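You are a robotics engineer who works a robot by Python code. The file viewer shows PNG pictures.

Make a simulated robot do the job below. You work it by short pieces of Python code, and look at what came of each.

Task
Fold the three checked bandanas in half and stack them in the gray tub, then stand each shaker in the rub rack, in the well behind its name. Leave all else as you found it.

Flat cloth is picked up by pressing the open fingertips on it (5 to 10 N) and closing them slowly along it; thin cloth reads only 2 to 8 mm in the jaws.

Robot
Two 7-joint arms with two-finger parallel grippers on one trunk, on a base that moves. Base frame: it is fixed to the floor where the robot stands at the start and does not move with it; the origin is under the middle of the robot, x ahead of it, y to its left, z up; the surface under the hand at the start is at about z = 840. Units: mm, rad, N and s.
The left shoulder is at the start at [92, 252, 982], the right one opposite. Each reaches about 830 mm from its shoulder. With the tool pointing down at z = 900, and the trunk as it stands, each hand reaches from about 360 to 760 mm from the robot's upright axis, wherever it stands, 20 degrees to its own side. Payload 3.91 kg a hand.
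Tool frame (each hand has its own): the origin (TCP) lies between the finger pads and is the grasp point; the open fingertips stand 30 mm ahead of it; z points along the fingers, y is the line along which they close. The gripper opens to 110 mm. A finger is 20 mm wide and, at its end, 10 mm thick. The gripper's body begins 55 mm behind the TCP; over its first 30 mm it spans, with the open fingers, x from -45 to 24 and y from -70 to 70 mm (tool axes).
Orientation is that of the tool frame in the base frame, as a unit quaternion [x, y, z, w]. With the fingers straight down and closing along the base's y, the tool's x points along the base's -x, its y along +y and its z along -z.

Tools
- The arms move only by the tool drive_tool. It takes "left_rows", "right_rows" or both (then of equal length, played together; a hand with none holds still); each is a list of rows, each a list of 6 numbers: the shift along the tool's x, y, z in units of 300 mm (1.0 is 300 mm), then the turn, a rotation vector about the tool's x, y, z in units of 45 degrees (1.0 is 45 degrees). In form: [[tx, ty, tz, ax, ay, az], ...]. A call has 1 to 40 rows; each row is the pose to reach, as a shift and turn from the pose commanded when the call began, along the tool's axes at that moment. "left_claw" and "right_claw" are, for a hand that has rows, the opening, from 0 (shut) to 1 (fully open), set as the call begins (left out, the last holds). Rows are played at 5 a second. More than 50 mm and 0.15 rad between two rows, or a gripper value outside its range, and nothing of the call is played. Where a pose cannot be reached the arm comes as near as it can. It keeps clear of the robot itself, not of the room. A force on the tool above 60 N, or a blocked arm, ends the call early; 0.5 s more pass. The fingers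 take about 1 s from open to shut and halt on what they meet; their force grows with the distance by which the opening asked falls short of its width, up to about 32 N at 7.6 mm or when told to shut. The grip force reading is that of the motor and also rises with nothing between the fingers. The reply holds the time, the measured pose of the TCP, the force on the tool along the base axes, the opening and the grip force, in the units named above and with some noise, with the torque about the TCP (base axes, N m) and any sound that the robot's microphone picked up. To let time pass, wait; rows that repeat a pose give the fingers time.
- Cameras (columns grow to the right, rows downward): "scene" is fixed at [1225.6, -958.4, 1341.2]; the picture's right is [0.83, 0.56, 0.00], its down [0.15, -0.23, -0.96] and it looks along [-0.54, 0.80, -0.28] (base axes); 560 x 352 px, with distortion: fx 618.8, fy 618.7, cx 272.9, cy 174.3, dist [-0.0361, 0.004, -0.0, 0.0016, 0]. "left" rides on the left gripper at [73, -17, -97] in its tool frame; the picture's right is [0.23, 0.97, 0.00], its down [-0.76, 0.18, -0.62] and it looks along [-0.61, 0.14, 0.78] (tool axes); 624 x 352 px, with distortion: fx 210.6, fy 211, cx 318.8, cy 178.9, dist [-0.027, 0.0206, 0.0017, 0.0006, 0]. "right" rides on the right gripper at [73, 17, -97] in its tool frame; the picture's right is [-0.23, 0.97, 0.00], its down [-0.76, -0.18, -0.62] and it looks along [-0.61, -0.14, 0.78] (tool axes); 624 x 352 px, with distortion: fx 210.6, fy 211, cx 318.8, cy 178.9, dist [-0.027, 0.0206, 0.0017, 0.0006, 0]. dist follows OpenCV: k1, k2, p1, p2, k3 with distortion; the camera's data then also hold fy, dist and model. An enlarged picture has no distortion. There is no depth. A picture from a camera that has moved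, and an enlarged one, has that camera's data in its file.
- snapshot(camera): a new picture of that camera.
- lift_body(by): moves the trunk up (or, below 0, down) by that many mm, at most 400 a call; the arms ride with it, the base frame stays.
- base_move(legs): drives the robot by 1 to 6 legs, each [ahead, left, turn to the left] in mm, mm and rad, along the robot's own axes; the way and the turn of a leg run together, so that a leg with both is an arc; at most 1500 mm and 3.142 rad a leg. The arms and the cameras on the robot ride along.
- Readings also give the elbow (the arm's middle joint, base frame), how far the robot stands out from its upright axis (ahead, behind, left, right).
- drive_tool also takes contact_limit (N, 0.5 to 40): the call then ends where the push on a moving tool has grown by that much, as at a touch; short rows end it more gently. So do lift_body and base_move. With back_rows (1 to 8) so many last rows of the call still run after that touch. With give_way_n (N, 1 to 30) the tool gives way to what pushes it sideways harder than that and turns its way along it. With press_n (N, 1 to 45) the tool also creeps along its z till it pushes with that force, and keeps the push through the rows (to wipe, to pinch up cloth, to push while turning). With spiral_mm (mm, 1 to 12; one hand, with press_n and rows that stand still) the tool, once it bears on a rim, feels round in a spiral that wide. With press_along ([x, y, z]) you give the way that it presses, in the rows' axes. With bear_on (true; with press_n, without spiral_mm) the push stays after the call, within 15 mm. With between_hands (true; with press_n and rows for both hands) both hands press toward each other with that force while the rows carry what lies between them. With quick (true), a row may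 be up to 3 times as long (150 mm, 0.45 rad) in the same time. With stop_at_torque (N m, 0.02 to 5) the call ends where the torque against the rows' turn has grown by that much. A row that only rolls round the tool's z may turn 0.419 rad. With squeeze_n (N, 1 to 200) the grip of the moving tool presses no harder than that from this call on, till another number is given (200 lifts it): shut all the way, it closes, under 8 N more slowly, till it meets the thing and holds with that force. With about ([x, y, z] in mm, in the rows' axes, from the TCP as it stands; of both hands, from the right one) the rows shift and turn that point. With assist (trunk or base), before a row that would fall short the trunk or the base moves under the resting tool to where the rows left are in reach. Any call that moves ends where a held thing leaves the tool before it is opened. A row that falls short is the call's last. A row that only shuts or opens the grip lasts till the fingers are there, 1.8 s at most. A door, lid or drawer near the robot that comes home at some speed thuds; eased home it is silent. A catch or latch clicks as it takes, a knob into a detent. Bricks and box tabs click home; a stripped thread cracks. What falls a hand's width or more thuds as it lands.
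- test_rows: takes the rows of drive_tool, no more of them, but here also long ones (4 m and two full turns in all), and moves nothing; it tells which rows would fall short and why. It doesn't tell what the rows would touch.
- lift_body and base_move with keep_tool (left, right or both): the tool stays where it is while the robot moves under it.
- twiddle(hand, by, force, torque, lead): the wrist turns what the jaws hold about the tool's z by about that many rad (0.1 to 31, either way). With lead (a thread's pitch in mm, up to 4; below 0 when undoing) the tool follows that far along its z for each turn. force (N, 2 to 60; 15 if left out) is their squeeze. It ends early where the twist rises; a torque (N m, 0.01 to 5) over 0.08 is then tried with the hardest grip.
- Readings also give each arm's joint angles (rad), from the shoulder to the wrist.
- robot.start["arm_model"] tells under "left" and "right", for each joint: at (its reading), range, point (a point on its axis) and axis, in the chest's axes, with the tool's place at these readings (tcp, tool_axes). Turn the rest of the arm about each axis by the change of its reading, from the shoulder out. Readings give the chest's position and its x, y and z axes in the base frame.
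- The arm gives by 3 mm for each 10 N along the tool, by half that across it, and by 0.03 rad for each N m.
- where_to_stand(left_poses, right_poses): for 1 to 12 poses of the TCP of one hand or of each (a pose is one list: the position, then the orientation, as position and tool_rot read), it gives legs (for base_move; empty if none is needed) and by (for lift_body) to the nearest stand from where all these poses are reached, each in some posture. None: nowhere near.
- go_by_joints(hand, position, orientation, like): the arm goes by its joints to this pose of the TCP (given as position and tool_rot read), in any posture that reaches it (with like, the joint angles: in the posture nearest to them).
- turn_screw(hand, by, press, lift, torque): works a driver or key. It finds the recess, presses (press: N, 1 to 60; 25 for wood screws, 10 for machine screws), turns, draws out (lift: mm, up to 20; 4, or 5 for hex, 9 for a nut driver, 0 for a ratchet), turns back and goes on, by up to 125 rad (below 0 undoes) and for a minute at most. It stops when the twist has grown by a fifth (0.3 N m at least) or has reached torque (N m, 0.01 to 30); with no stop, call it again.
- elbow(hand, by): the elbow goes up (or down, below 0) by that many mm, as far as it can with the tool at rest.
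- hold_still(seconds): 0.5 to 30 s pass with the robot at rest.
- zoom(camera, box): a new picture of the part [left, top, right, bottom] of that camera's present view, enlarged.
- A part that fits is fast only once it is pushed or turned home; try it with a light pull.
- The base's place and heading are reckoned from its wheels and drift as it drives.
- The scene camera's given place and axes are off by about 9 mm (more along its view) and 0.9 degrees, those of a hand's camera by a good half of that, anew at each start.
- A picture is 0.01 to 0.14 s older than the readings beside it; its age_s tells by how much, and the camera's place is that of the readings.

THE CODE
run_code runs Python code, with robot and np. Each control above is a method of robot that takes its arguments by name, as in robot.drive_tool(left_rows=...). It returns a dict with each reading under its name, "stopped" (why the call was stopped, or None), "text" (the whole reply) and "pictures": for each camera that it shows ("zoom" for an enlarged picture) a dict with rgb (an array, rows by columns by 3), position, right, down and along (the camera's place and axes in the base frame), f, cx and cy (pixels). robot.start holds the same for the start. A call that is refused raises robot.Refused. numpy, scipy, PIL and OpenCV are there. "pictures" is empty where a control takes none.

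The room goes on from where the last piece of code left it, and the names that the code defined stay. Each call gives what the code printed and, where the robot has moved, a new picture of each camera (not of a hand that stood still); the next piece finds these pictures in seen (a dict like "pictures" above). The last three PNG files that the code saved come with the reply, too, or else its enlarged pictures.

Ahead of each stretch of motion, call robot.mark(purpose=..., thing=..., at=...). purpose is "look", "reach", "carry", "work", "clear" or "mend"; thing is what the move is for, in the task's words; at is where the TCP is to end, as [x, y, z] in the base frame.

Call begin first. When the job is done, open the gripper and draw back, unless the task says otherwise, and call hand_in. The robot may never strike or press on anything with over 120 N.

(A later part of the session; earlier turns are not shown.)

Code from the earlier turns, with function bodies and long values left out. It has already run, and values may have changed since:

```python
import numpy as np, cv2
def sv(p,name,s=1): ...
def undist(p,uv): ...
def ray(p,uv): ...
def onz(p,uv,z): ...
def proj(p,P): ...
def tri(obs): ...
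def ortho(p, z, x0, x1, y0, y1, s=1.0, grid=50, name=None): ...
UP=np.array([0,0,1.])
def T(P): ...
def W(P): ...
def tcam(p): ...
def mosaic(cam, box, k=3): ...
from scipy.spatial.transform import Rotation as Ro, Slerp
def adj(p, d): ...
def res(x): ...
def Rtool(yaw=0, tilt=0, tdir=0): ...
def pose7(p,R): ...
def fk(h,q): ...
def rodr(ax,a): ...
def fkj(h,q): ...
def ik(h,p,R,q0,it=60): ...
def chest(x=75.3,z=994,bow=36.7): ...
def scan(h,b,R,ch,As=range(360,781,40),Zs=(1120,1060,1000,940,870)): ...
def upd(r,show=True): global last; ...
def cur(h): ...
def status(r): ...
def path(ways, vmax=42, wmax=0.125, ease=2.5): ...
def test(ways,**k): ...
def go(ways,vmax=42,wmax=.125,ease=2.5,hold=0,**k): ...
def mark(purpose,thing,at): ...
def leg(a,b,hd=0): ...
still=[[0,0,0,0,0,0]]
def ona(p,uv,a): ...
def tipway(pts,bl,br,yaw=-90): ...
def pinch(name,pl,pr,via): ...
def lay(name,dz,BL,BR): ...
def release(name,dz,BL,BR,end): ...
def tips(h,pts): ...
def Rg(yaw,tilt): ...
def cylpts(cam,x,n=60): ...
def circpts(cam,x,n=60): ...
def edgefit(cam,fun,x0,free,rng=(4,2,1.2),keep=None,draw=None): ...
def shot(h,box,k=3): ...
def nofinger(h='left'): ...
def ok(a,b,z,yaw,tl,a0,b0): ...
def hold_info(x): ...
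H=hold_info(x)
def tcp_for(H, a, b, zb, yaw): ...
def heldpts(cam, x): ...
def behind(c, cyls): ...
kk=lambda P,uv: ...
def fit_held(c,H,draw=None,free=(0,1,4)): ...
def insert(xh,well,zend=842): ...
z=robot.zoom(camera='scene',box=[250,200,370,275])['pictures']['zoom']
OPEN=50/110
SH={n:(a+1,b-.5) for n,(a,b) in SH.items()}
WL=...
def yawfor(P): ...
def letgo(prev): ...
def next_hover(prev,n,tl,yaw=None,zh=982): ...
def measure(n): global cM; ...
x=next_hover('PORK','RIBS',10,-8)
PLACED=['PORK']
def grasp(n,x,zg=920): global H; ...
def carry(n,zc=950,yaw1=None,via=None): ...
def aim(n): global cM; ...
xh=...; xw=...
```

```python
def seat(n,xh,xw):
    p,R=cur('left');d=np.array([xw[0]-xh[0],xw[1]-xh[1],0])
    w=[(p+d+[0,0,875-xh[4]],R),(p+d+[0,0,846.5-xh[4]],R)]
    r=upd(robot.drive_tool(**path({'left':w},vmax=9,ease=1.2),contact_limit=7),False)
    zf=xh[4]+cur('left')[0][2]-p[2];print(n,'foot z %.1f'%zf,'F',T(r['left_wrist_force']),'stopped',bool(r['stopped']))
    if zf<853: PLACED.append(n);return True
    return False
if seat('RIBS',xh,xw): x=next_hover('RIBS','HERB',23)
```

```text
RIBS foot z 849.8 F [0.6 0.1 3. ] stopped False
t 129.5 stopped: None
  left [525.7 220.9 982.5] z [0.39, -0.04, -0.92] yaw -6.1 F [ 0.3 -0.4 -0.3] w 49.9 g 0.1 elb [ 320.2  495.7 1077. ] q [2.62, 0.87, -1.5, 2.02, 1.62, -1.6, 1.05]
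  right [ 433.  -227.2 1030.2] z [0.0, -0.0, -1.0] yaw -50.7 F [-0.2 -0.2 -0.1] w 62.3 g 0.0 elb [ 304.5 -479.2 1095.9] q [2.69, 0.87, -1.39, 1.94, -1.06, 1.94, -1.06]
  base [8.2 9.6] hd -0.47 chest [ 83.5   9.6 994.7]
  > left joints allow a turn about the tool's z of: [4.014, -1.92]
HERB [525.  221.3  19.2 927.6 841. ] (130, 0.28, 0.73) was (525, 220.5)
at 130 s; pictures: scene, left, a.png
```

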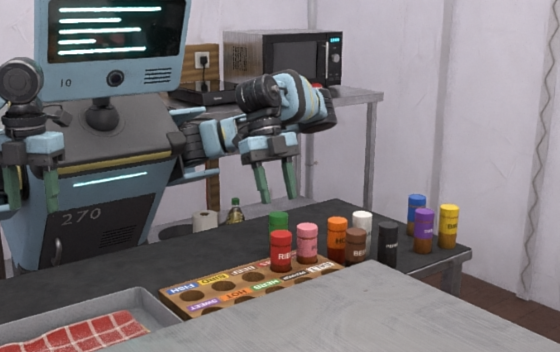

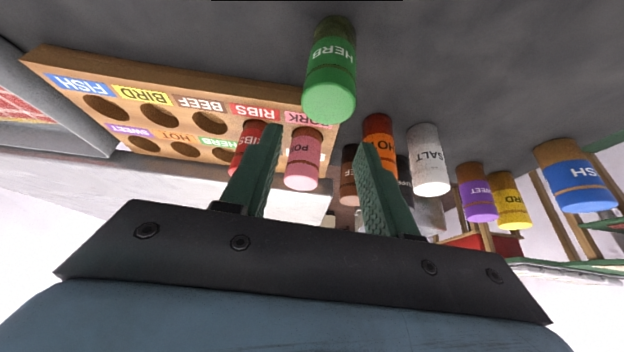

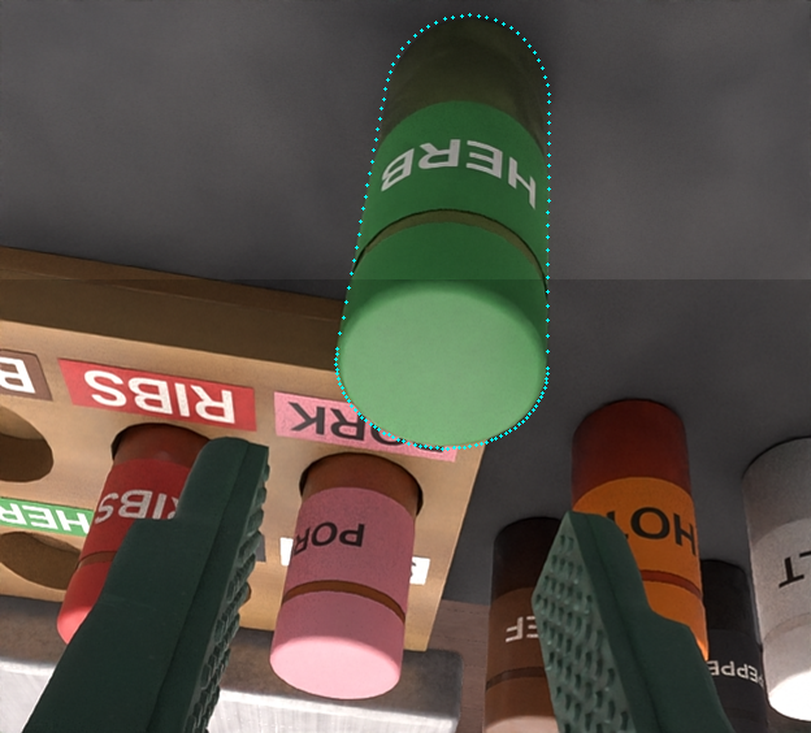

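```python
if grasp('HERB',x): res_=carry('HERB',953)
```

```text
t 130.9 stopped: None
  left [525.2 221.  919.7] z [0.39, -0.04, -0.92] yaw -5.9 F [ 0.4 -0.5 -0.2] w 49.9 g 0.0 elb [ 320.   505.4 1051.8] q [2.52, 0.91, -1.57, 2.11, 1.51, -1.5, 1.11]
  right [ 433.1 -227.2 1030.4] z [0.0, -0.0, -1.0] yaw -50.7 F [ 0.2 -0.  -0.2] w 62.3 g 0.0 elb [ 304.2 -478.1 1095.9] q [2.69, 0.87, -1.39, 1.94, -1.06, 1.94, -1.06]
  base [8.1 9.6] hd -0.47 chest [ 83.8   9.7 994. ]
  > left joints allow a turn about the tool's z of: [4.014, -1.92]
grip 37.8 32.0 [ 0.6 -0.2  0. ]
gripped at [524.9 220.5  19.2  87.6 840.    0.   -0. ] (92, 0.17, 0.84)
[31.4 -0.6 73.4]
t 134.8 stopped: None
  left [707.1  81.9 969.4] z [0.37, -0.11, -0.92] yaw -16.2 F [ 0.   0.2 -1.3] w 37.5 g 31.9 elb [ 420.2  310.1 1073.1] q [2.48, 0.24, -1.53, 1.07, 1.54, -1.45, 0.57]
  right [ 433.1 -227.2 1030.3] z [0.0, -0.0, -1.0] yaw -50.7 F [ 0.1 -0.3  0.1] w 62.3 g 0.0 elb [ 304.6 -479.4 1096. ] q [2.69, 0.87, -1.39, 1.94, -1.06, 1.94, -1.06]
  base [8.1 9.6] hd -0.47 chest [ 83.7   9.7 994.2]
  > left joints allow a turn about the tool's z of: [3.491, -2.443]
held [709.1  81.7  19.2  87.6 888.3   0.1  -0.4] (89, 0.11, 0.93) expected [706.6  81.7 889.6]
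numpy/_core/fromnumeric.py:3860: RuntimeWarning: Mean of empty slice.
  return _methods._mean(a, axis=axis, dtype=dtype,
numpy/_core/_methods.py:144: RuntimeWarning: invalid value encountered in scalar divide
  ret = ret.dtype.type(ret / rcount)
  BEEF [635.4  81.3] off [0. 0.] (0, nan, nan)
  BIRD [634.9  19.3] off [0. 0.] (0, nan, nan)
  PEPPER [708.3 143.9] off [0.7 0.6] (60, 0.08, 1.0)
  HERB [707.5  81.6] off [0.4 0.3] (33, 0.07, 1.0)
  HOT [707.2  19.5] off [0.6 0.2] (60, 0.02, 1.0)
at 135 s; pictures: scene, left, a.png
```

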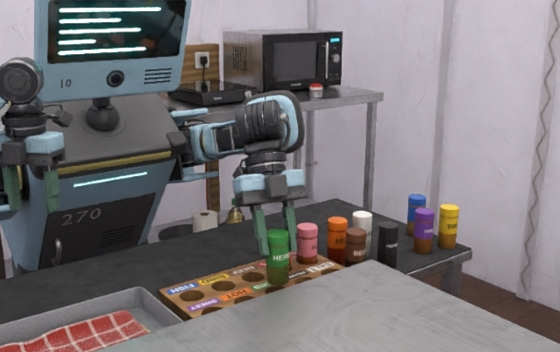

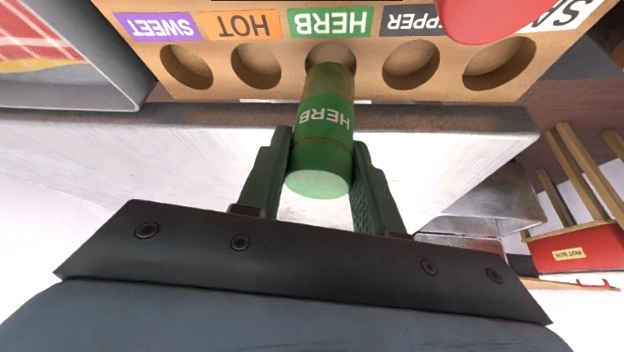

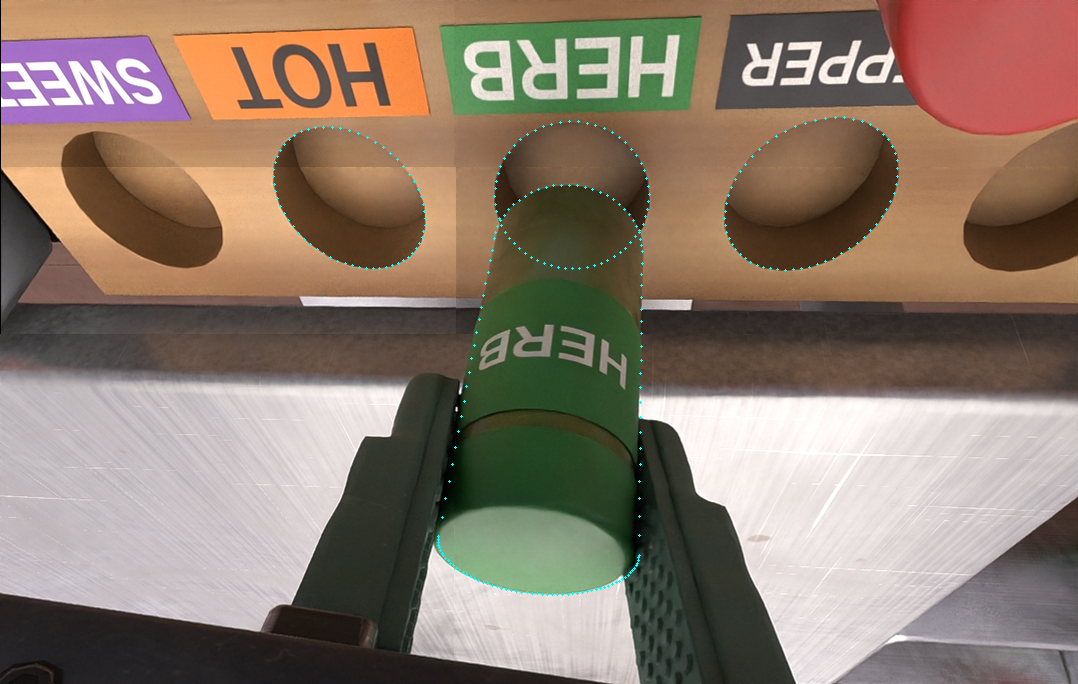

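```python
import warnings;warnings.filterwarnings('ignore')
def fit_held(c,H,draw=None,free=(0,1,4),r0=19.0):
    p,R=cur('left');bt=p+R@H['bot'];ax=R@H['ax']*87.6
    nf=nofinger()
    def keep(P,uv):
        Q=(P-p)@R
        return nf(P,uv)|((Q[:,2]<8)&(np.abs(Q[:,1])<17))
    return edgefit(c,heldpts,[bt[0],bt[1],r0,87.6,bt[2],ax[0],ax[1]],list(free),rng=(3,2,1.5,1),keep=keep,draw=draw)
xh,xw=res_
print(fit_held(cM,H),fit_held(cM,H,free=(0,1,4,5)))
def blend(xh):
    p,R=cur('left');e=p+R@H['bot'];y=xh.copy();y[0]=(xh[0]+e[0])/2;y[1]=(xh[1]+e[1])/2;return y
xh=blend(fit_held(cM,H)[0]);print(xh)
if seat('HERB',xh,xw): x=next_hover('HERB','HOT',24,12)
```

```text
(array([708.7,  81.8,  19. ,  87.6, 888.5,   0.1,  -0.4]), (91, 0.11, 0.9)) (array([708. ,  81.8,  19. ,  87.6, 889.8,  -2.4,  -0.4]), (93, 0.09, 0.94))
[707.6  81.7  19.   87.6 888.5   0.1  -0.4]
HERB foot z 849.4 F [0.3 0.1 4.1] stopped False
t 140.4 stopped: None
  left [626.8 294.  979.5] z [0.4, 0.08, -0.91] yaw 11.7 F [ 0.1 -0.3 -0.3] w 49.6 g 0.0 elb [ 335.2  482.8 1074.2] q [2.59, 0.82, -1.59, 1.64, 1.49, -1.59, 1.01]
  right [ 433.1 -227.1 1030.4] z [0.0, -0.0, -1.0] yaw -50.7 F [0.1 0.  0.1] w 62.3 g 0.1 elb [ 304.7 -479.1 1096.1] q [2.69, 0.87, -1.39, 1.94, -1.06, 1.94, -1.06]
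  base [8.1 9.6] hd -0.47 chest [ 83.7   9.8 994.2]
  > left joints allow a turn about the tool's z of: [4.014, -1.92]
HOT [621.3 291.9  19.2 927.6 841. ] (117, 0.14, 0.85) was (625, 292.5)
at 140 s; pictures: scene, left, a.png
```

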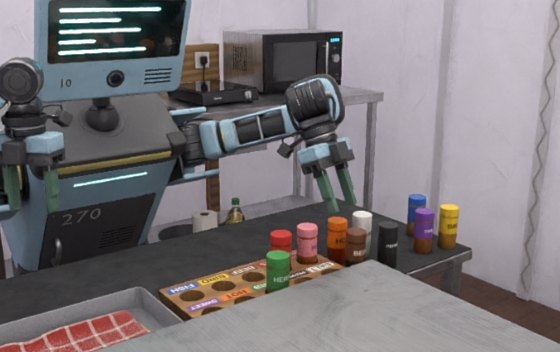

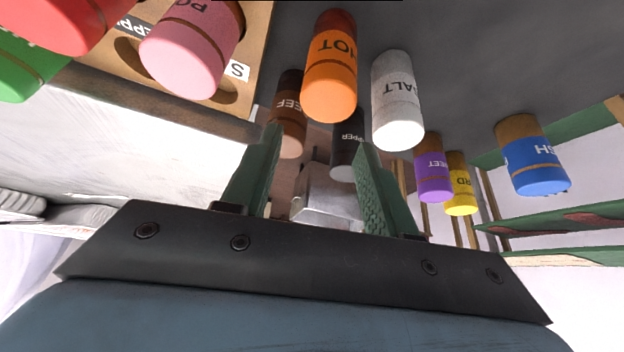

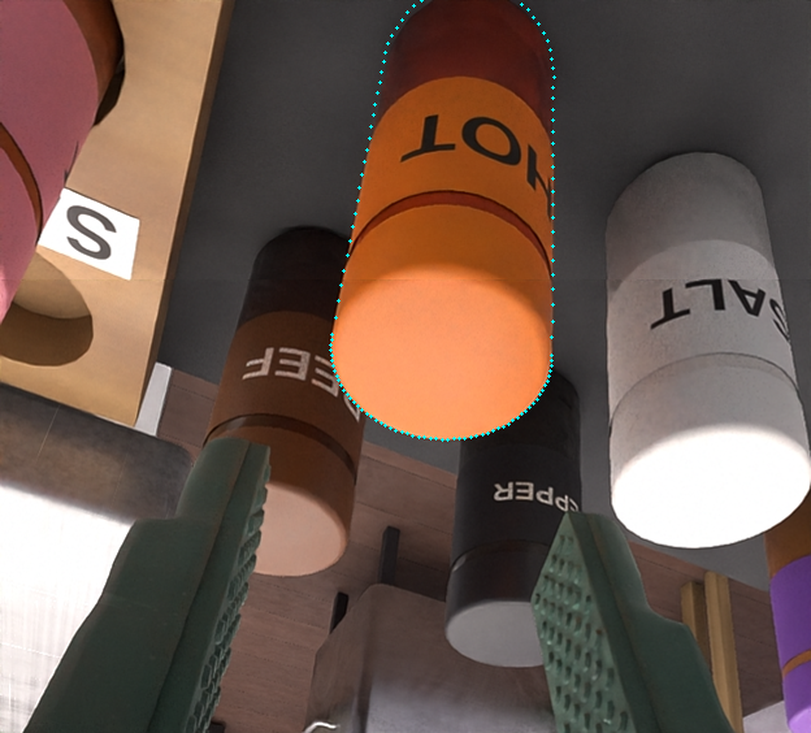

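```python
c=shot('left',[250,30,600,240],3)
for n in ('SALT','BEEF','PEPPER','FISH','SWEET','BIRD'):
    y,q=edgefit(c,cylpts,[SH[n][0]-3,SH[n][1]-1,19.1,927.6,841],[0,1],rng=(6,4,2,1),keep=nofinger());print(n,y[:2],q,SH[n])
    if q[2]>.55 and q[0]>60: SH[n]=tuple(y[:2])
    else: SH[n]=(SH[n][0]-3,SH[n][1]-1)
if grasp('HOT',x): res_=carry('HOT',952)
```

```text
SALT [625.8 355.2] (108, 0.18, 0.76) (627, 357.5)
BEEF [687.  278.1] (73, 0.33, 0.64) (690, 280.5)
PEPPER [698.2 352.1] (70, 0.18, 0.81) (704, 353.5)
FISH [617.  532.8] (130, 0.11, 0.85) (619, 535.5)
SWEET [688.3 469.3] (114, 0.15, 0.85) (692, 473.5)
BIRD [701.3 531.5] (109, 0.19, 0.86) (706, 535.5)
t 141.8 stopped: None
  left [621.5 290.8 920.5] z [0.4, 0.08, -0.91] yaw 11.7 F [-0.2 -0.5  0. ] w 49.6 g 0.0 elb [ 332.8  492.6 1051. ] q [2.52, 0.86, -1.65, 1.74, 1.42, -1.5, 1.08]
  right [ 433.1 -227.3 1030.4] z [0.0, -0.0, -1.0] yaw -50.7 F [ 0.1 -0.4  0.1] w 62.3 g 0.1 elb [ 305.1 -478.  1096. ] q [2.69, 0.87, -1.39, 1.94, -1.06, 1.94, -1.06]
  base [8.1 9.6] hd -0.47 chest [ 83.8   9.6 993.4]
  > left joints allow a turn about the tool's z of: [4.014, -1.92]
grip 37.5 32.4 [-0.3 -0.1  0.6]
gripped at [622.6 291.3  19.   87.6 840.   -0.   -0. ] (90, 0.22, 0.7)
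[31.6 -0.4 74.3]
t 145.6 stopped: None
  left [705.3  19.8 971. ] z [0.37, -0.15, -0.92] yaw -21.6 F [ 0.1 -0.4 -1.1] w 37.5 g 31.9 elb [ 423.1  262.4 1073.9] q [2.48, 0.1, -1.52, 0.96, 1.55, -1.42, 0.51]
  right [ 433.3 -227.3 1030.3] z [0.0, -0.0, -1.0] yaw -50.7 F [ 0.2 -0.2 -0.1] w 62.3 g 0.1 elb [ 304.5 -479.4 1095.9] q [2.69, 0.87, -1.39, 1.94, -1.06, 1.94, -1.06]
  base [8.1 9.6] hd -0.47 chest [ 83.7   9.4 994.7]
  > left joints allow a turn about the tool's z of: [3.491, -2.443]
held [707.6  18.7  19.   87.6 889.3   0.2   0.2] (91, 0.17, 0.87) expected [706.1  19.1 890.3]
  BEEF [635.4  81.3] off [0. 0.] (0, nan, nan)
  BIRD [634.9  19.3] off [0. 0.] (0, nan, nan)
  FISH [635.  -42.1] off [0.6 0.6] (6, 0.06, 1.0)
  HOT [707.3  19.8] off [0.7 0.5] (32, 0.19, 0.97)
  SWEET [706.9 -42.3] off [0.8 0.4] (60, 0.1, 1.0)
at 146 s; pictures: scene, left, a.png
```

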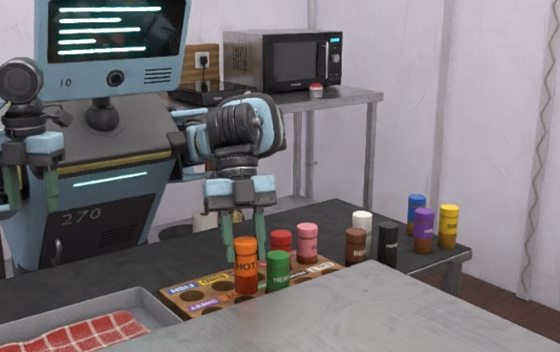

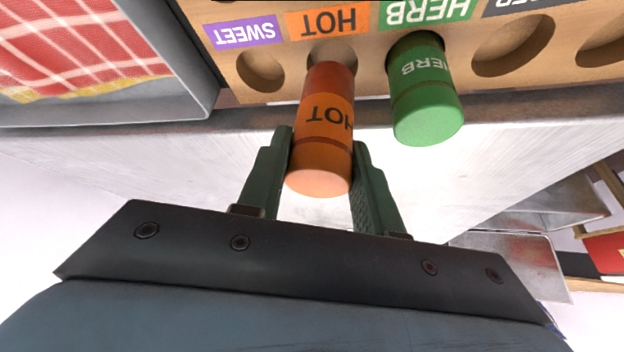

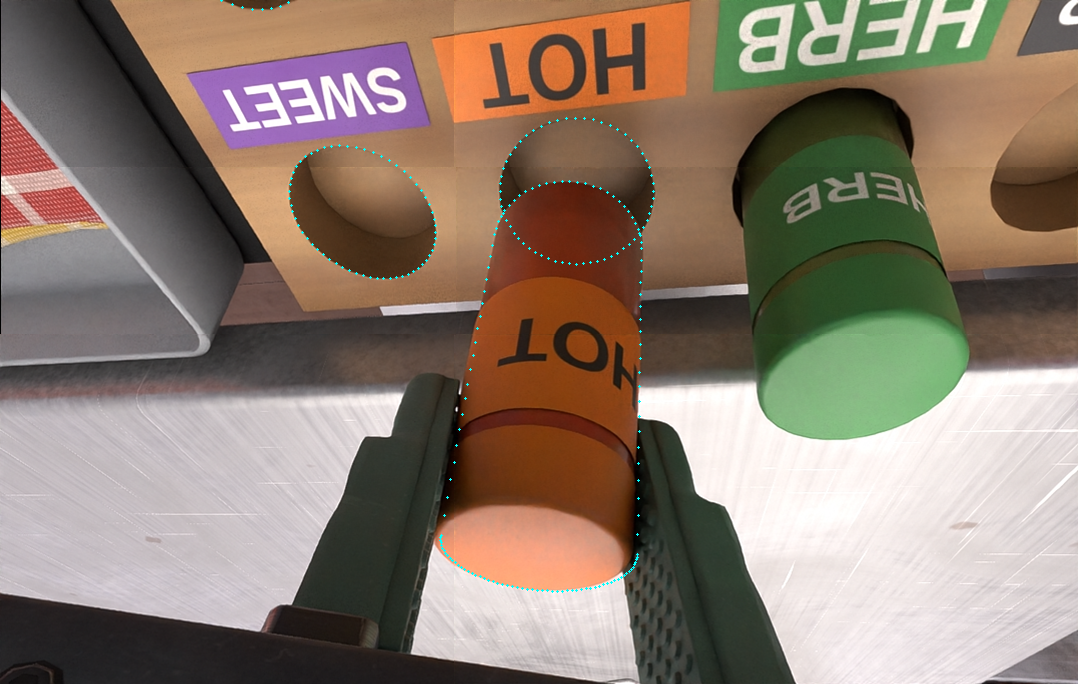

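```python
xh,xw=res_
if seat('HOT',blend(xh),xw): x=next_hover('HOT','PEPPER',23)
```

```text
HOT foot z 849.5 F [ 0.7 -0.3  3.7] stopped False
t 151.5 stopped: None
  left [700.  351.7 980.5] z [0.39, 0.06, -0.92] yaw 8.3 F [ 0.1 -0.3 -0.2] w 49.6 g 0.0 elb [ 356.6  461.9 1064. ] q [2.52, 0.74, -1.56, 1.23, 1.47, -1.53, 0.64]
  right [ 433.  -227.2 1030.3] z [0.0, -0.0, -1.0] yaw -50.7 F [0.2 0.2 0.2] w 62.3 g 0.1 elb [ 304.5 -479.4 1095.9] q [2.69, 0.87, -1.39, 1.94, -1.06, 1.94, -1.06]
  base [8.1 9.6] hd -0.47 chest [ 83.4   9.5 994.9]
  > left joints allow a turn about the tool's z of: [3.491, -2.269]
PEPPER [700.3 352.5  19.2 927.6 841. ] (130, 0.24, 0.61) was (np.float64(698.2437936864146), np.float64(352.13503874272595))
at 152 s; pictures: scene, left, a.png
```

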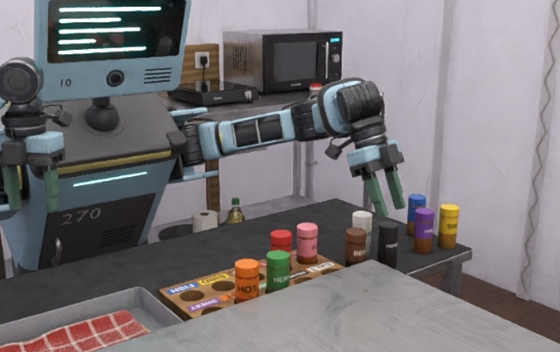

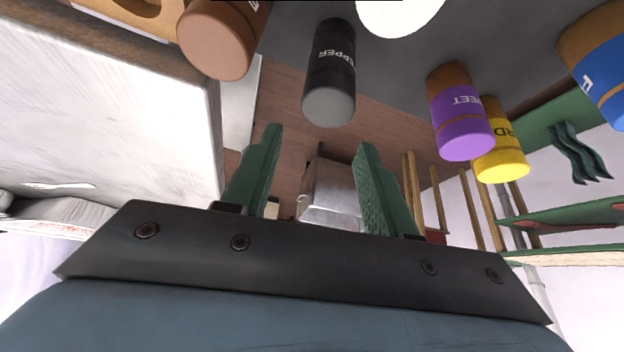

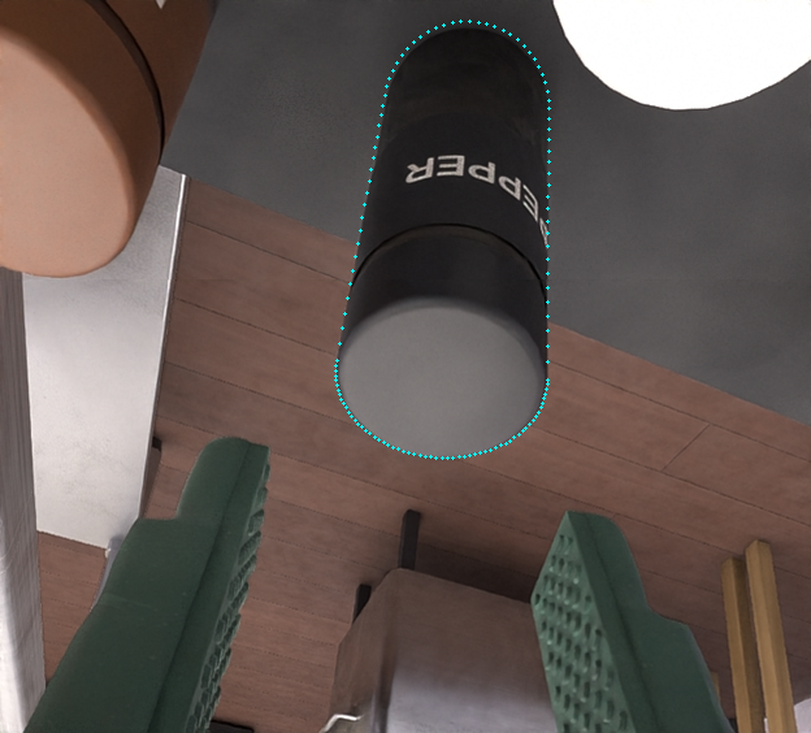

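```python
if grasp('PEPPER',x): res_=carry('PEPPER',946)
```

```text
t 152.9 stopped: None
  left [700.2 352.7 920. ] z [0.39, 0.06, -0.92] yaw 8.3 F [ 0.1 -0.3 -0.3] w 49.6 g 0.0 elb [ 353.   474.3 1038.1] q [2.43, 0.79, -1.59, 1.32, 1.43, -1.43, 0.7]
  right [ 433.1 -227.1 1030.4] z [0.0, -0.0, -1.0] yaw -50.7 F [ 0.3 -0.1 -0.1] w 62.3 g 0.1 elb [ 304.4 -479.4 1097.1] q [2.69, 0.87, -1.4, 1.94, -1.06, 1.94, -1.06]
  base [8.2 9.6] hd -0.47 chest [ 83.5   9.5 995.1]
  > left joints allow a turn about the tool's z of: [3.665, -2.269]
grip 37.5 31.6 [ 0.1 -0.3 -0.1]
gripped at [701.  352.5  19.   87.6 840.    0.    0. ] (90, 0.17, 0.82)
[31.  -0.6 74. ]
t 156.6 stopped: None
  left [706.4 143.1 970.1] z [0.39, -0.08, -0.92] yaw -11.3 F [-0.2 -0.1 -1.2] w 37.5 g 32.2 elb [ 409.7  357.4 1071. ] q [2.48, 0.39, -1.53, 1.18, 1.52, -1.47, 0.62]
  right [ 433.2 -227.2 1030.3] z [0.0, -0.0, -1.0] yaw -50.7 F [-0.3 -0.1 -0.1] w 62.3 g 0.2 elb [ 304.4 -479.4 1097.1] q [2.68, 0.87, -1.4, 1.94, -1.06, 1.94, -1.06]
  base [8.1 9.6] hd -0.47 chest [ 83.5   9.6 995.4]
  > left joints allow a turn about the tool's z of: [3.491, -2.443]
held [708.6 142.5  19.   87.6 889.2   0.3  -0. ] (89, 0.1, 0.94) expected [706.9 142.6 889.9]
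  BEEF [635.4  81.3] off [0. 0.] (0, nan, nan)
  SALT [708.7 205.4] off [0.6 0.1] (60, 0.08, 1.0)
  PEPPER [707.7 143.1] off [ 0.1 -0.2] (14, 0.06, 1.0)
at 157 s; pictures: scene, left, a.png
```

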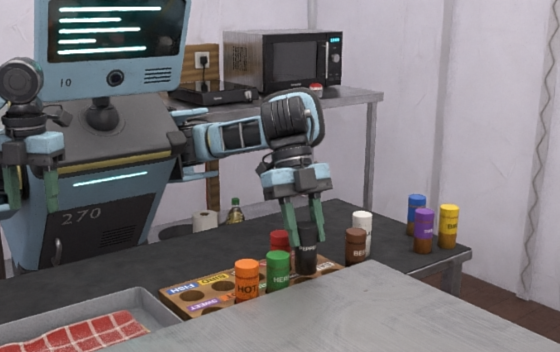

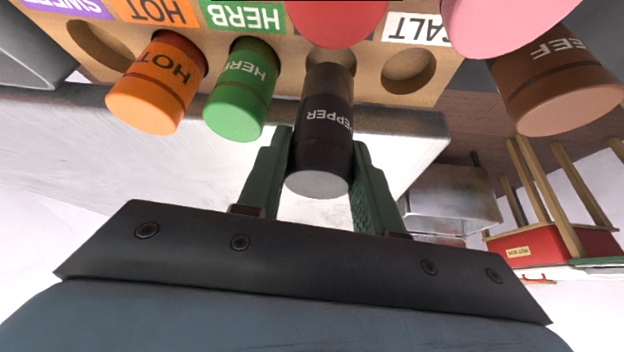

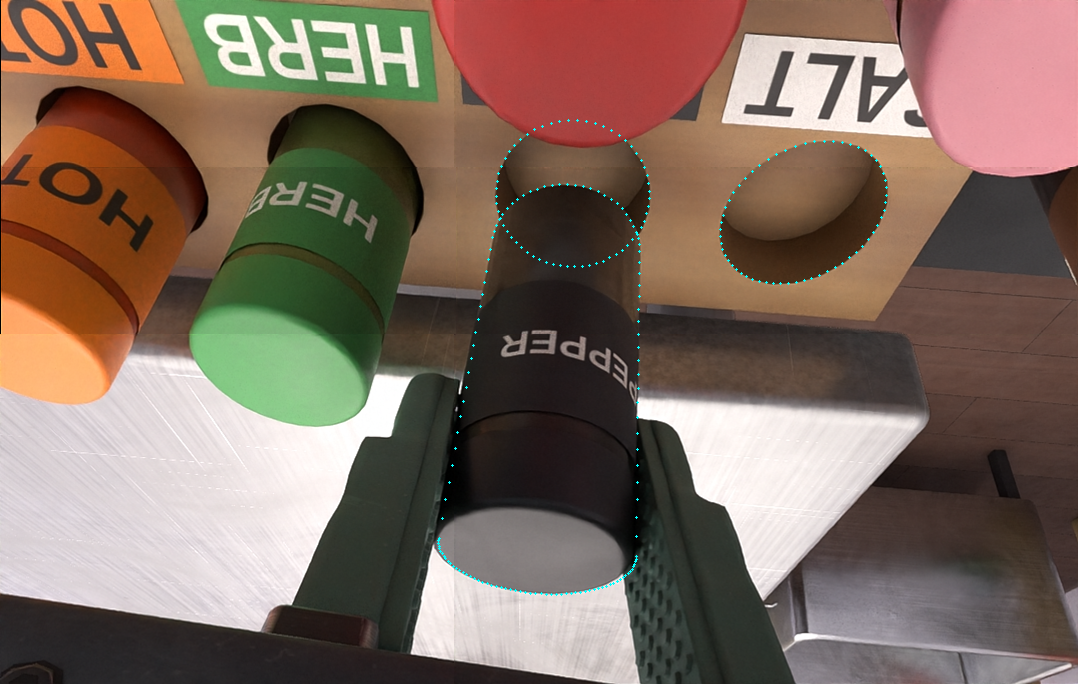

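```python
xh,xw=res_;xw[:2]=(708.0,143.3)
if seat('PEPPER',blend(xh),xw): x=next_hover('PEPPER','SALT',22)
```

```text
PEPPER foot z 849.4 F [ 0.7 -0.1  3. ] stopped False
t 161.8 stopped: None
  left [625.9 355.4 982.5] z [0.37, 0.07, -0.93] yaw 10.2 F [-0.2 -0.6 -0.5] w 49.6 g 0.1 elb [ 314.   507.1 1061. ] q [2.57, 0.92, -1.55, 1.58, 1.5, -1.62, 0.82]
  right [ 433.1 -227.2 1030.4] z [0.0, -0.0, -1.0] yaw -50.7 F [0.1 0.  0. ] w 62.3 g 0.0 elb [ 305.2 -478.1 1096.1] q [2.69, 0.87, -1.39, 1.94, -1.06, 1.94, -1.06]
  base [8.1 9.6] hd -0.47 chest [ 83.8   9.5 993.6]
  > left joints allow a turn about the tool's z of: [3.665, -2.094]
SALT [625.6 355.5  19.2 927.6 841. ] (130, 0.08, 0.74) was (np.float64(625.7526975150997), np.float64(355.2018019563636))
at 162 s; pictures: scene, left, a.png
```

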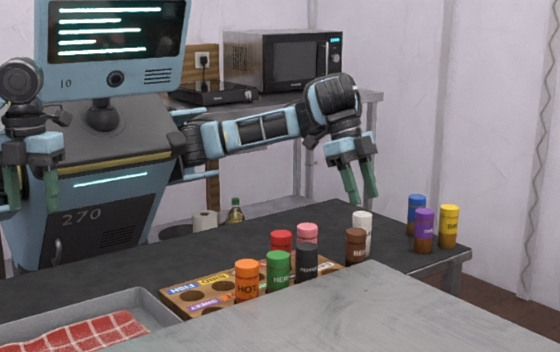

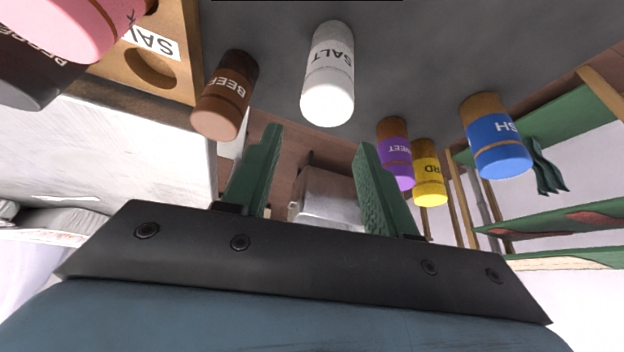

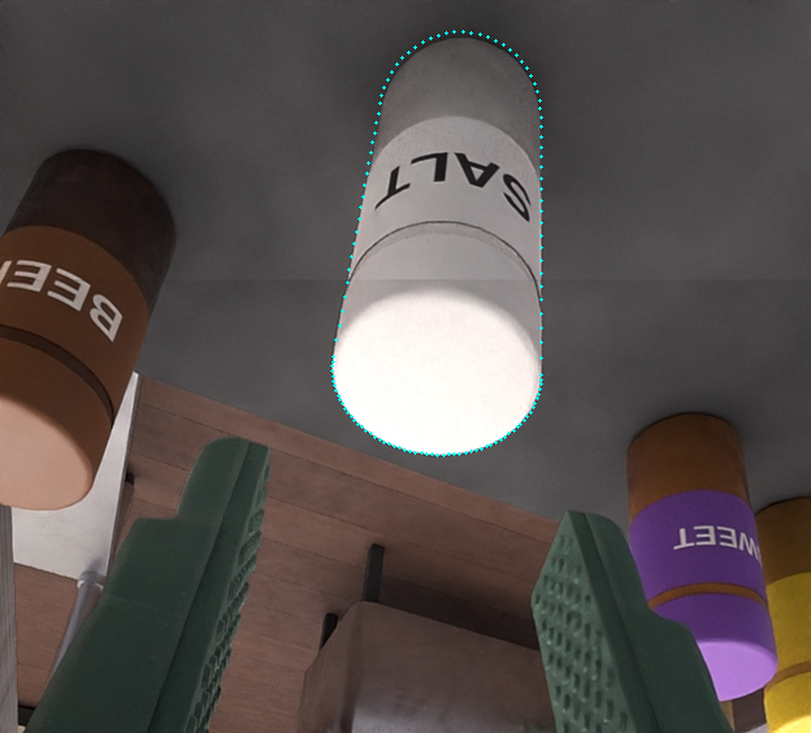

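```python
if grasp('SALT',x): res_=carry('SALT',946)
```

```text
t 163.2 stopped: None
  left [626.3 354.9 920.6] z [0.37, 0.07, -0.93] yaw 10.1 F [-0.2 -0.4 -0.4] w 49.6 g 0.1 elb [ 309.4  517.6 1035.8] q [2.47, 0.97, -1.58, 1.66, 1.44, -1.51, 0.87]
  right [ 433.5 -227.2 1030.3] z [0.0, -0.0, -1.0] yaw -50.7 F [ 0.  -0.1 -0.1] w 62.3 g 0.0 elb [ 304.6 -479.4 1096. ] q [2.69, 0.87, -1.39, 1.94, -1.06, 1.94, -1.06]
  base [8.2 9.6] hd -0.47 chest [ 84.    9.8 994.6]
  > left joints allow a turn about the tool's z of: [3.84, -2.094]
grip 37.5 31.7 [ 0.  -0.1 -0.4]
gripped at [627.1 355.4  19.   87.6 840.    0.    0. ] (91, 0.2, 0.79)
[28.6 -0.1 75.3]
t 166.7 stopped: None
  left [706.7 205.1 970.9] z [0.37, -0.04, -0.93] yaw -5.4 F [ 0.3 -0.3 -0.9] w 37.5 g 32.4 elb [ 398.   391.7 1067. ] q [2.49, 0.5, -1.53, 1.2, 1.51, -1.51, 0.63]
  right [ 433.3 -227.3 1030.3] z [0.0, -0.0, -1.0] yaw -50.7 F [-0.1  0.1  0.3] w 62.3 g 0.1 elb [ 304.6 -479.4 1096. ] q [2.69, 0.87, -1.39, 1.94, -1.06, 1.94, -1.06]
  base [8.1 9.6] hd -0.47 chest [ 83.8   9.7 994.5]
  > left joints allow a turn about the tool's z of: [3.491, -2.269]
held [708.3 204.7  19.   87.6 890.6   0.    0.3] (61, 0.1, 0.85) expected [708.2 204.8 890.4]
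  SALT [708.3 204.7] off [ 0.2 -0.6] (16, 0.05, 1.0)
at 167 s; pictures: scene, left, a.png
```

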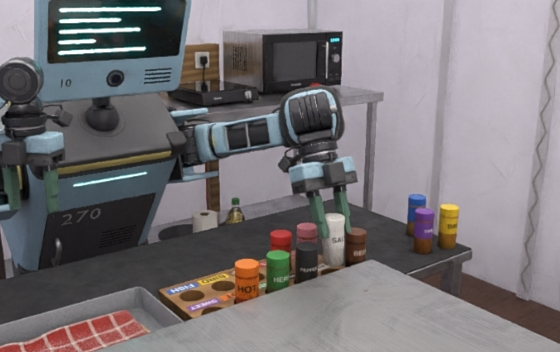

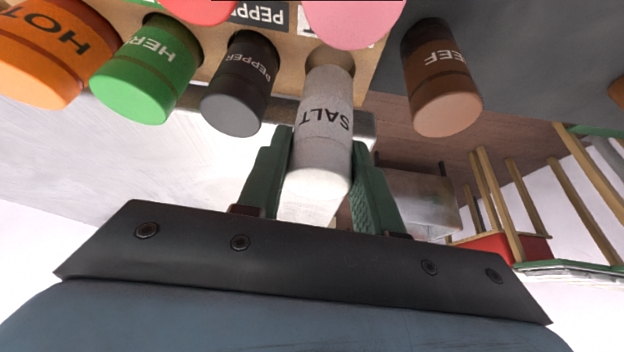

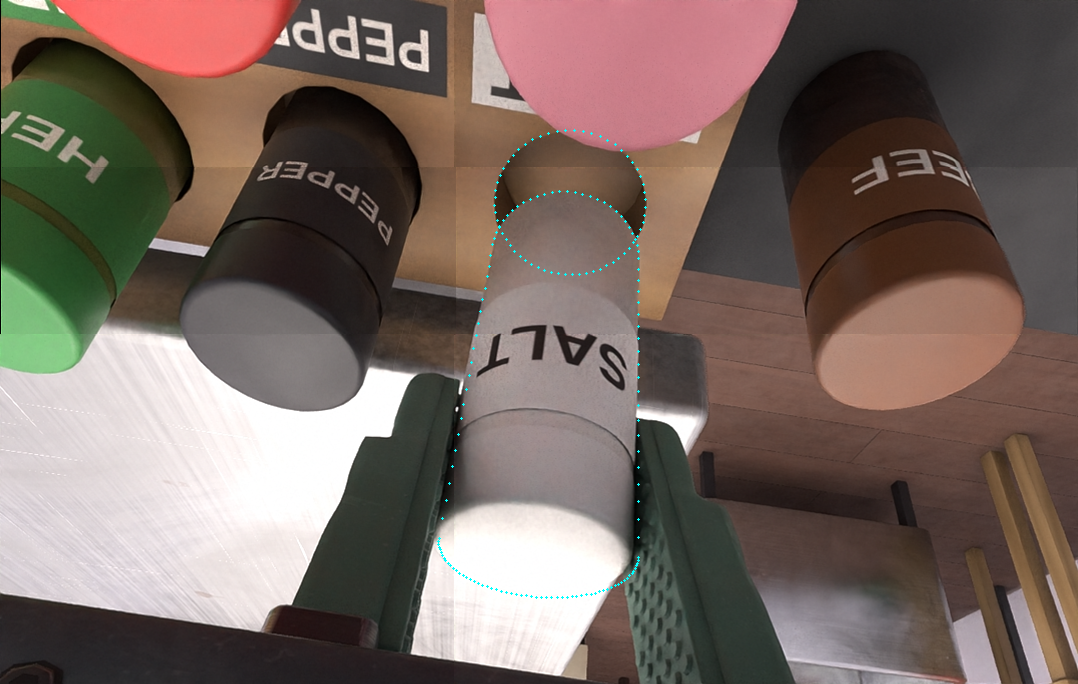

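```python
xh,xw=res_
if seat('SALT',blend(xh),xw): x=next_hover('SALT','BEEF',19)
```

```text
SALT foot z 850.3 F [-0.2 -0.3  0.6] stopped True
t 171.8 stopped: None
  left [686.6 278.6 982.3] z [0.33, 0.01, -0.94] yaw 1.4 F [ 0.  -0.6  0.2] w 49.6 g 0.1 elb [ 373.7  434.  1072.9] q [2.52, 0.64, -1.55, 1.26, 1.54, -1.58, 0.65]
  right [ 433.1 -227.2 1030.3] z [0.0, -0.0, -1.0] yaw -50.7 F [ 0.1 -0.1  0.3] w 62.3 g 0.1 elb [ 304.5 -479.5 1096.9] q [2.68, 0.87, -1.4, 1.94, -1.06, 1.94, -1.06]
  base [8.1 9.6] hd -0.47 chest [ 83.1   9.8 996. ]
  > left joints allow a turn about the tool's z of: [3.665, -2.269]
BEEF [688.2 278.8  19.2 927.6 841. ] (130, 0.22, 0.72) was (np.float64(687.047981884043), np.float64(278.1442956054787))
at 172 s; pictures: scene, left, a.png
```

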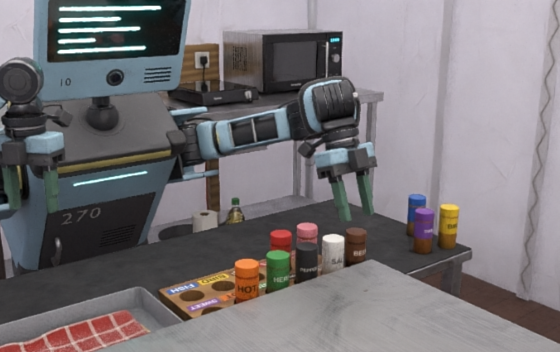

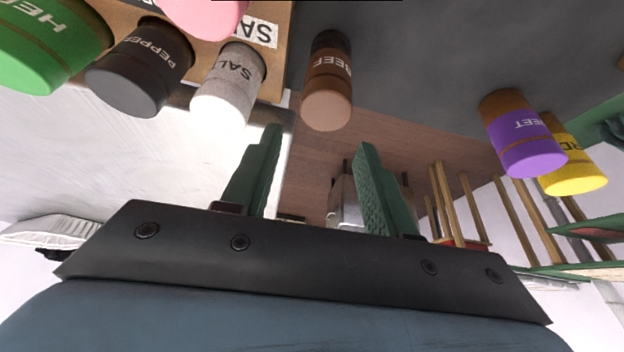

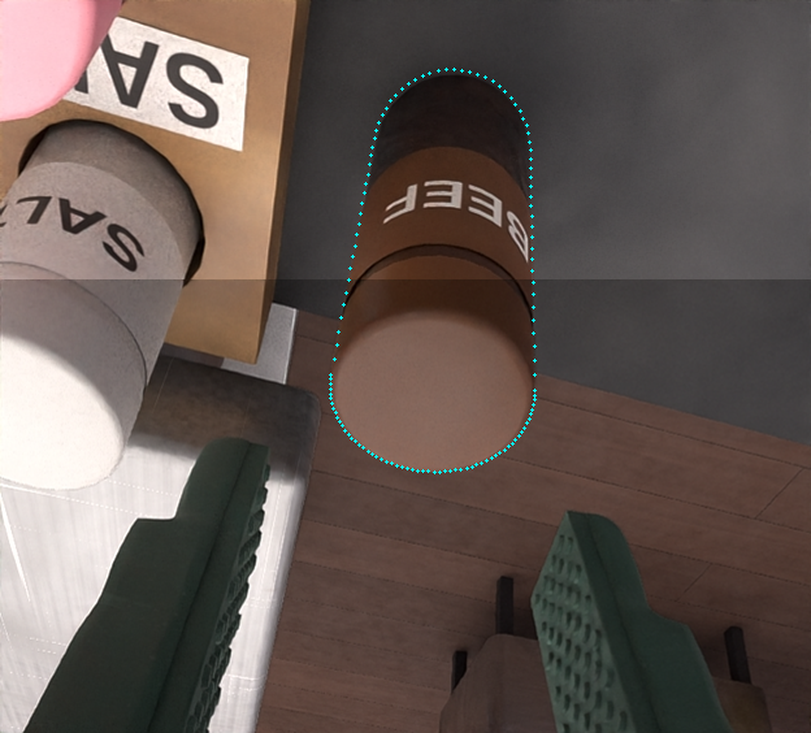

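```python
if grasp('BEEF',x): res_=carry('BEEF',956)
```

```text
t 173.1 stopped: None
  left [688.4 278.6 919.8] z [0.33, 0.0, -0.95] yaw 1.4 F [-0.3 -0.4  0. ] w 49.6 g 0.1 elb [ 373.6  445.8 1042.1] q [2.42, 0.68, -1.56, 1.35, 1.48, -1.49, 0.7]
  right [ 433.1 -227.1 1030.6] z [0.0, -0.0, -1.0] yaw -50.7 F [0.1 0.1 0.2] w 62.3 g 0.1 elb [ 304.5 -479.5 1096.9] q [2.68, 0.87, -1.4, 1.94, -1.06, 1.94, -1.06]
  base [8.1 9.6] hd -0.47 chest [ 83.2  10.  996. ]
  > left joints allow a turn about the tool's z of: [3.665, -2.269]
grip 37.8 31.5 [-0.3 -0.3  0.1]
gripped at [689.5 278.6  19.   87.6 840.    0.    0. ] (89, 0.21, 0.84)
[25.3  0.3 76. ]
t 176.8 stopped: None
  left [634.3  80.7 969.8] z [0.31, -0.1, -0.94] yaw -18.7 F [-0.1 -0.4 -1.1] w 37.8 g 31.9 elb [ 410.2  350.4 1076.1] q [2.5, 0.37, -1.49, 1.4, 1.58, -1.54, 0.74]
  right [ 433.1 -227.1 1030.6] z [0.0, -0.0, -1.0] yaw -50.7 F [ 0.  -0.1  0. ] w 62.3 g 0.0 elb [ 304.5 -479.5 1096.9] q [2.69, 0.87, -1.4, 1.94, -1.06, 1.94, -1.06]
  base [8.1 9.6] hd -0.47 chest [ 83.5   9.5 995.2]
  > left joints allow a turn about the tool's z of: [3.665, -2.269]
held [636.   80.6  19.   87.6 889.6  -0.1  -0.4] (89, 0.12, 0.82) expected [635.4  80.7 889.7]
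  BEEF [635.4  83.2] off [0.  1.9] (33, 0.14, 1.0)
  BIRD [634.9  21. ] off [0.  1.7] (60, 0.05, 1.0)
at 177 s; pictures: scene, left, a.png
```

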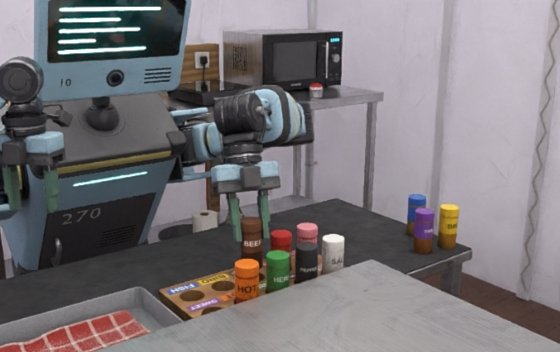

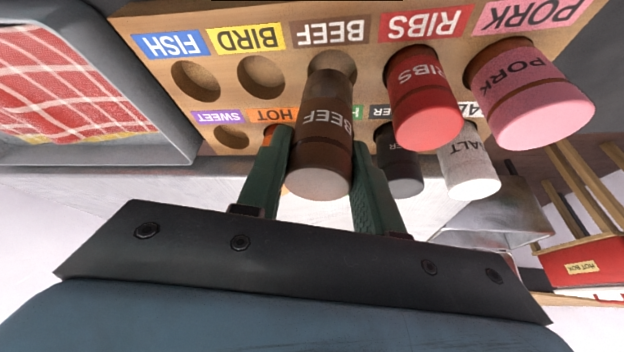

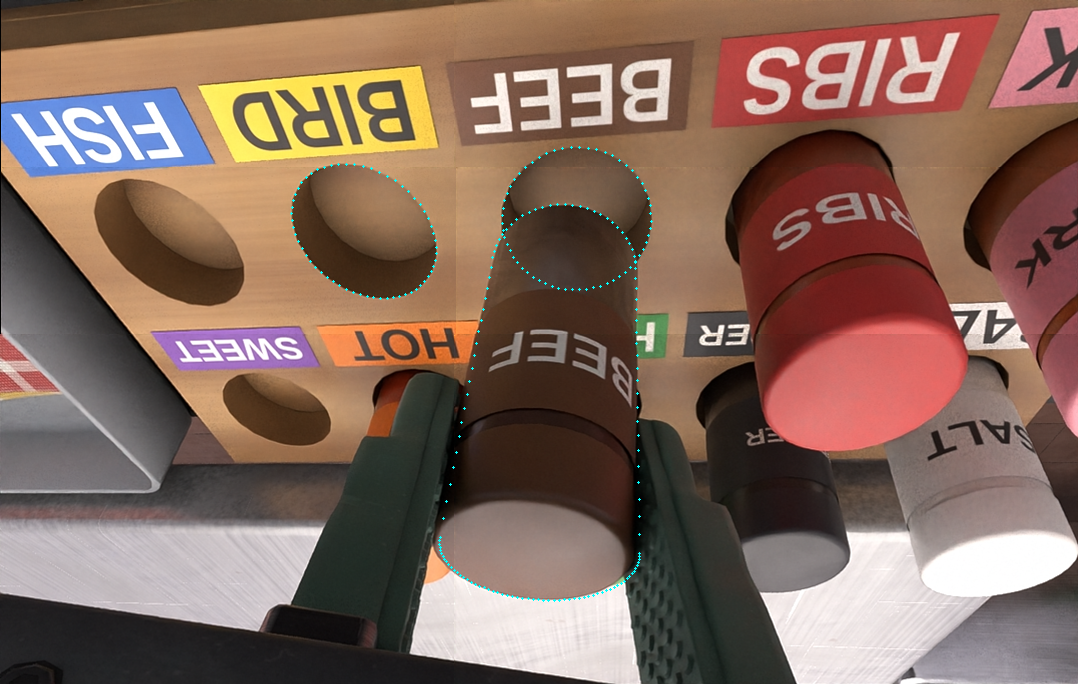

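```python
xh,xw=res_
if seat('BEEF',blend(xh),xw): x=next_hover('BEEF','SWEET',28)
```

```text
BEEF foot z 849.8 F [0.3 0.2 5.3] stopped False
t 183.0 stopped: None
  left [688.9 470.3 978. ] z [0.44, 0.15, -0.89] yaw 19.5 F [ 0.1 -0.2  0.1] w 49.9 g 0.1 elb [ 317.9  505.6 1055. ] q [2.54, 0.92, -1.6, 1.22, 1.39, -1.47, 0.64]
  right [ 433.1 -227.2 1030.8] z [0.0, -0.0, -1.0] yaw -50.7 F [ 0.2 -0.  -0.1] w 62.3 g 0.1 elb [ 304.3 -478.4 1097. ] q [2.69, 0.87, -1.39, 1.94, -1.06, 1.94, -1.06]
  base [8.2 9.6] hd -0.47 chest [ 83.4   9.5 994.6]
  > left joints allow a turn about the tool's z of: [3.665, -2.269]
SWEET [690.1 469.6  19.2 927.6 841. ] (116, 0.14, 0.86) was (np.float64(688.2770692995196), np.float64(469.2707507422568))
at 183 s; pictures: scene, left, a.png
```

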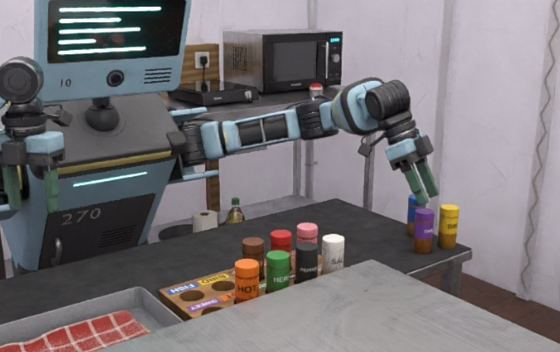

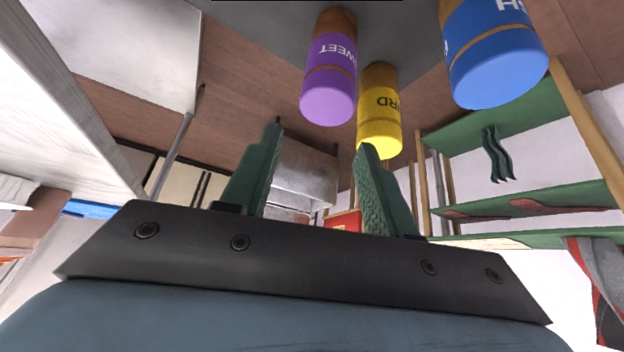

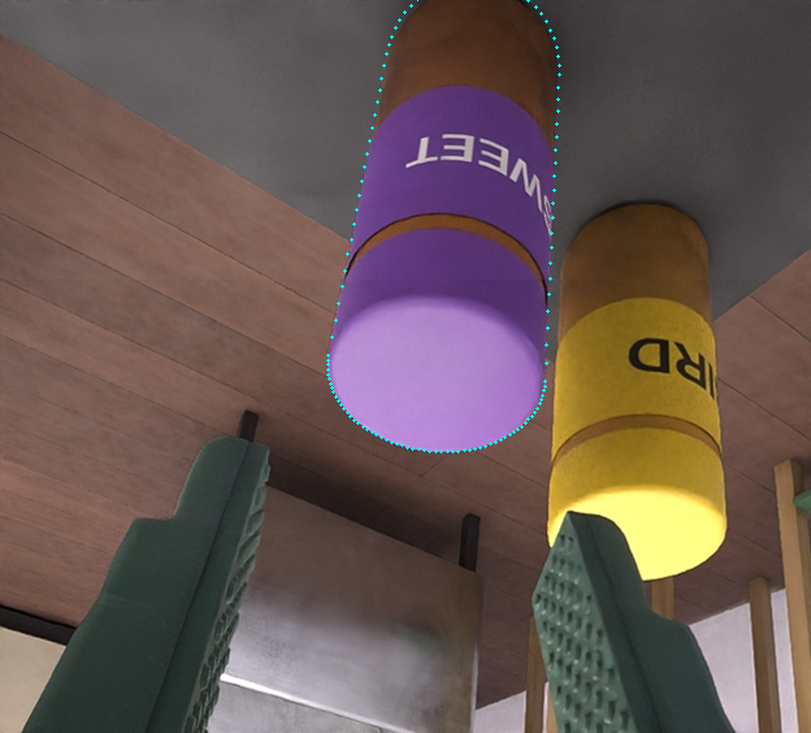

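```python
def grasp2(n,x,yaw,tl,op,zg=920):
    global H
    Rk=Rg(yaw,tl)
    r=go({'left':[([x[0],x[1],959],Rk),([x[0],x[1],zg],Rk)]},vmax=20,ease=1.8,left_claw=op/110)
    if r['stopped']: return False
    r=upd(robot.drive_tool(left_rows=still,left_claw=0,squeeze_n=30),False)
    print('grip',r['left_grip_width'],r['left_gripper_force'],T(r['left_wrist_force']))
    c=shot('left',[215,20,423,240],3);p,R=cur('left')
    xx,q=fit_held(c,dict(bot=R.T@(np.array([x[0],x[1],840])-p),ax=R.T@UP),free=(0,1));print('gripped at',xx,q)
    H=hold_info(xx if q[2]>.6 else x);print(H['bot'])
    return 35<r['left_grip_width']<40
if grasp2('SWEET',x,11,28,46): res_=carry('SWEET',952)
```

```text
t 184.5 stopped: None
  left [689.8 469.1 920.5] z [0.46, 0.09, -0.88] yaw 11.2 F [-0.1 -0.1  0. ] w 45.9 g 0.0 elb [ 308.4  520.2 1026. ] q [2.42, 0.98, -1.57, 1.3, 1.39, -1.34, 0.53]
  right [ 433.1 -227.1 1030.7] z [0.0, -0.0, -1.0] yaw -50.7 F [ 0.1  0.1 -0.1] w 62.3 g 0.1 elb [ 304.3 -478.4 1097. ] q [2.69, 0.87, -1.39, 1.94, -1.06, 1.94, -1.06]
  base [8.1 9.6] hd -0.47 chest [ 83.3   9.6 994.6]
  > left joints allow a turn about the tool's z of: [3.491, -2.443]
grip 37.8 31.9 [-0.4 -0.4  0.4]
gripped at [691.9 469.9  19.   87.6 840.   -0.   -0. ] (92, 0.19, 0.86)
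[36.  -0.3 72.3]
t 189.6 stopped: None
  left [703.8 -42.3 971.2] z [0.42, -0.21, -0.88] yaw -26.8 F [-0.1 -0.4 -1.1] w 37.8 g 32.2 elb [ 422.4  221.9 1067.9] q [2.46, -0.02, -1.49, 0.88, 1.5, -1.34, 0.47]
  right [ 433.1 -227.1 1030.8] z [0.0, -0.0, -1.0] yaw -50.7 F [ 0.2 -0.   0.2] w 62.3 g 0.1 elb [ 304.5 -479.3 1097.2] q [2.69, 0.87, -1.39, 1.94, -1.06, 1.94, -1.06]
  base [8.1 9.6] hd -0.47 chest [ 83.3   9.6 994.9]
  > left joints allow a turn about the tool's z of: [3.316, -2.443]
held [706.9 -44.   19.   87.6 890.4  -0.3   0.6] (92, 0.21, 0.76) expected [706.1 -43.7 890.5]
  BIRD [634.9  19.3] off [0. 0.] (0, nan, nan)
  FISH [634.4 -42.7] off [0. 0.] (0, nan, nan)
  SWEET [707.1 -41.9] off [1.  0.8] (35, 0.16, 1.0)
at 190 s; pictures: scene, left, a.png
```

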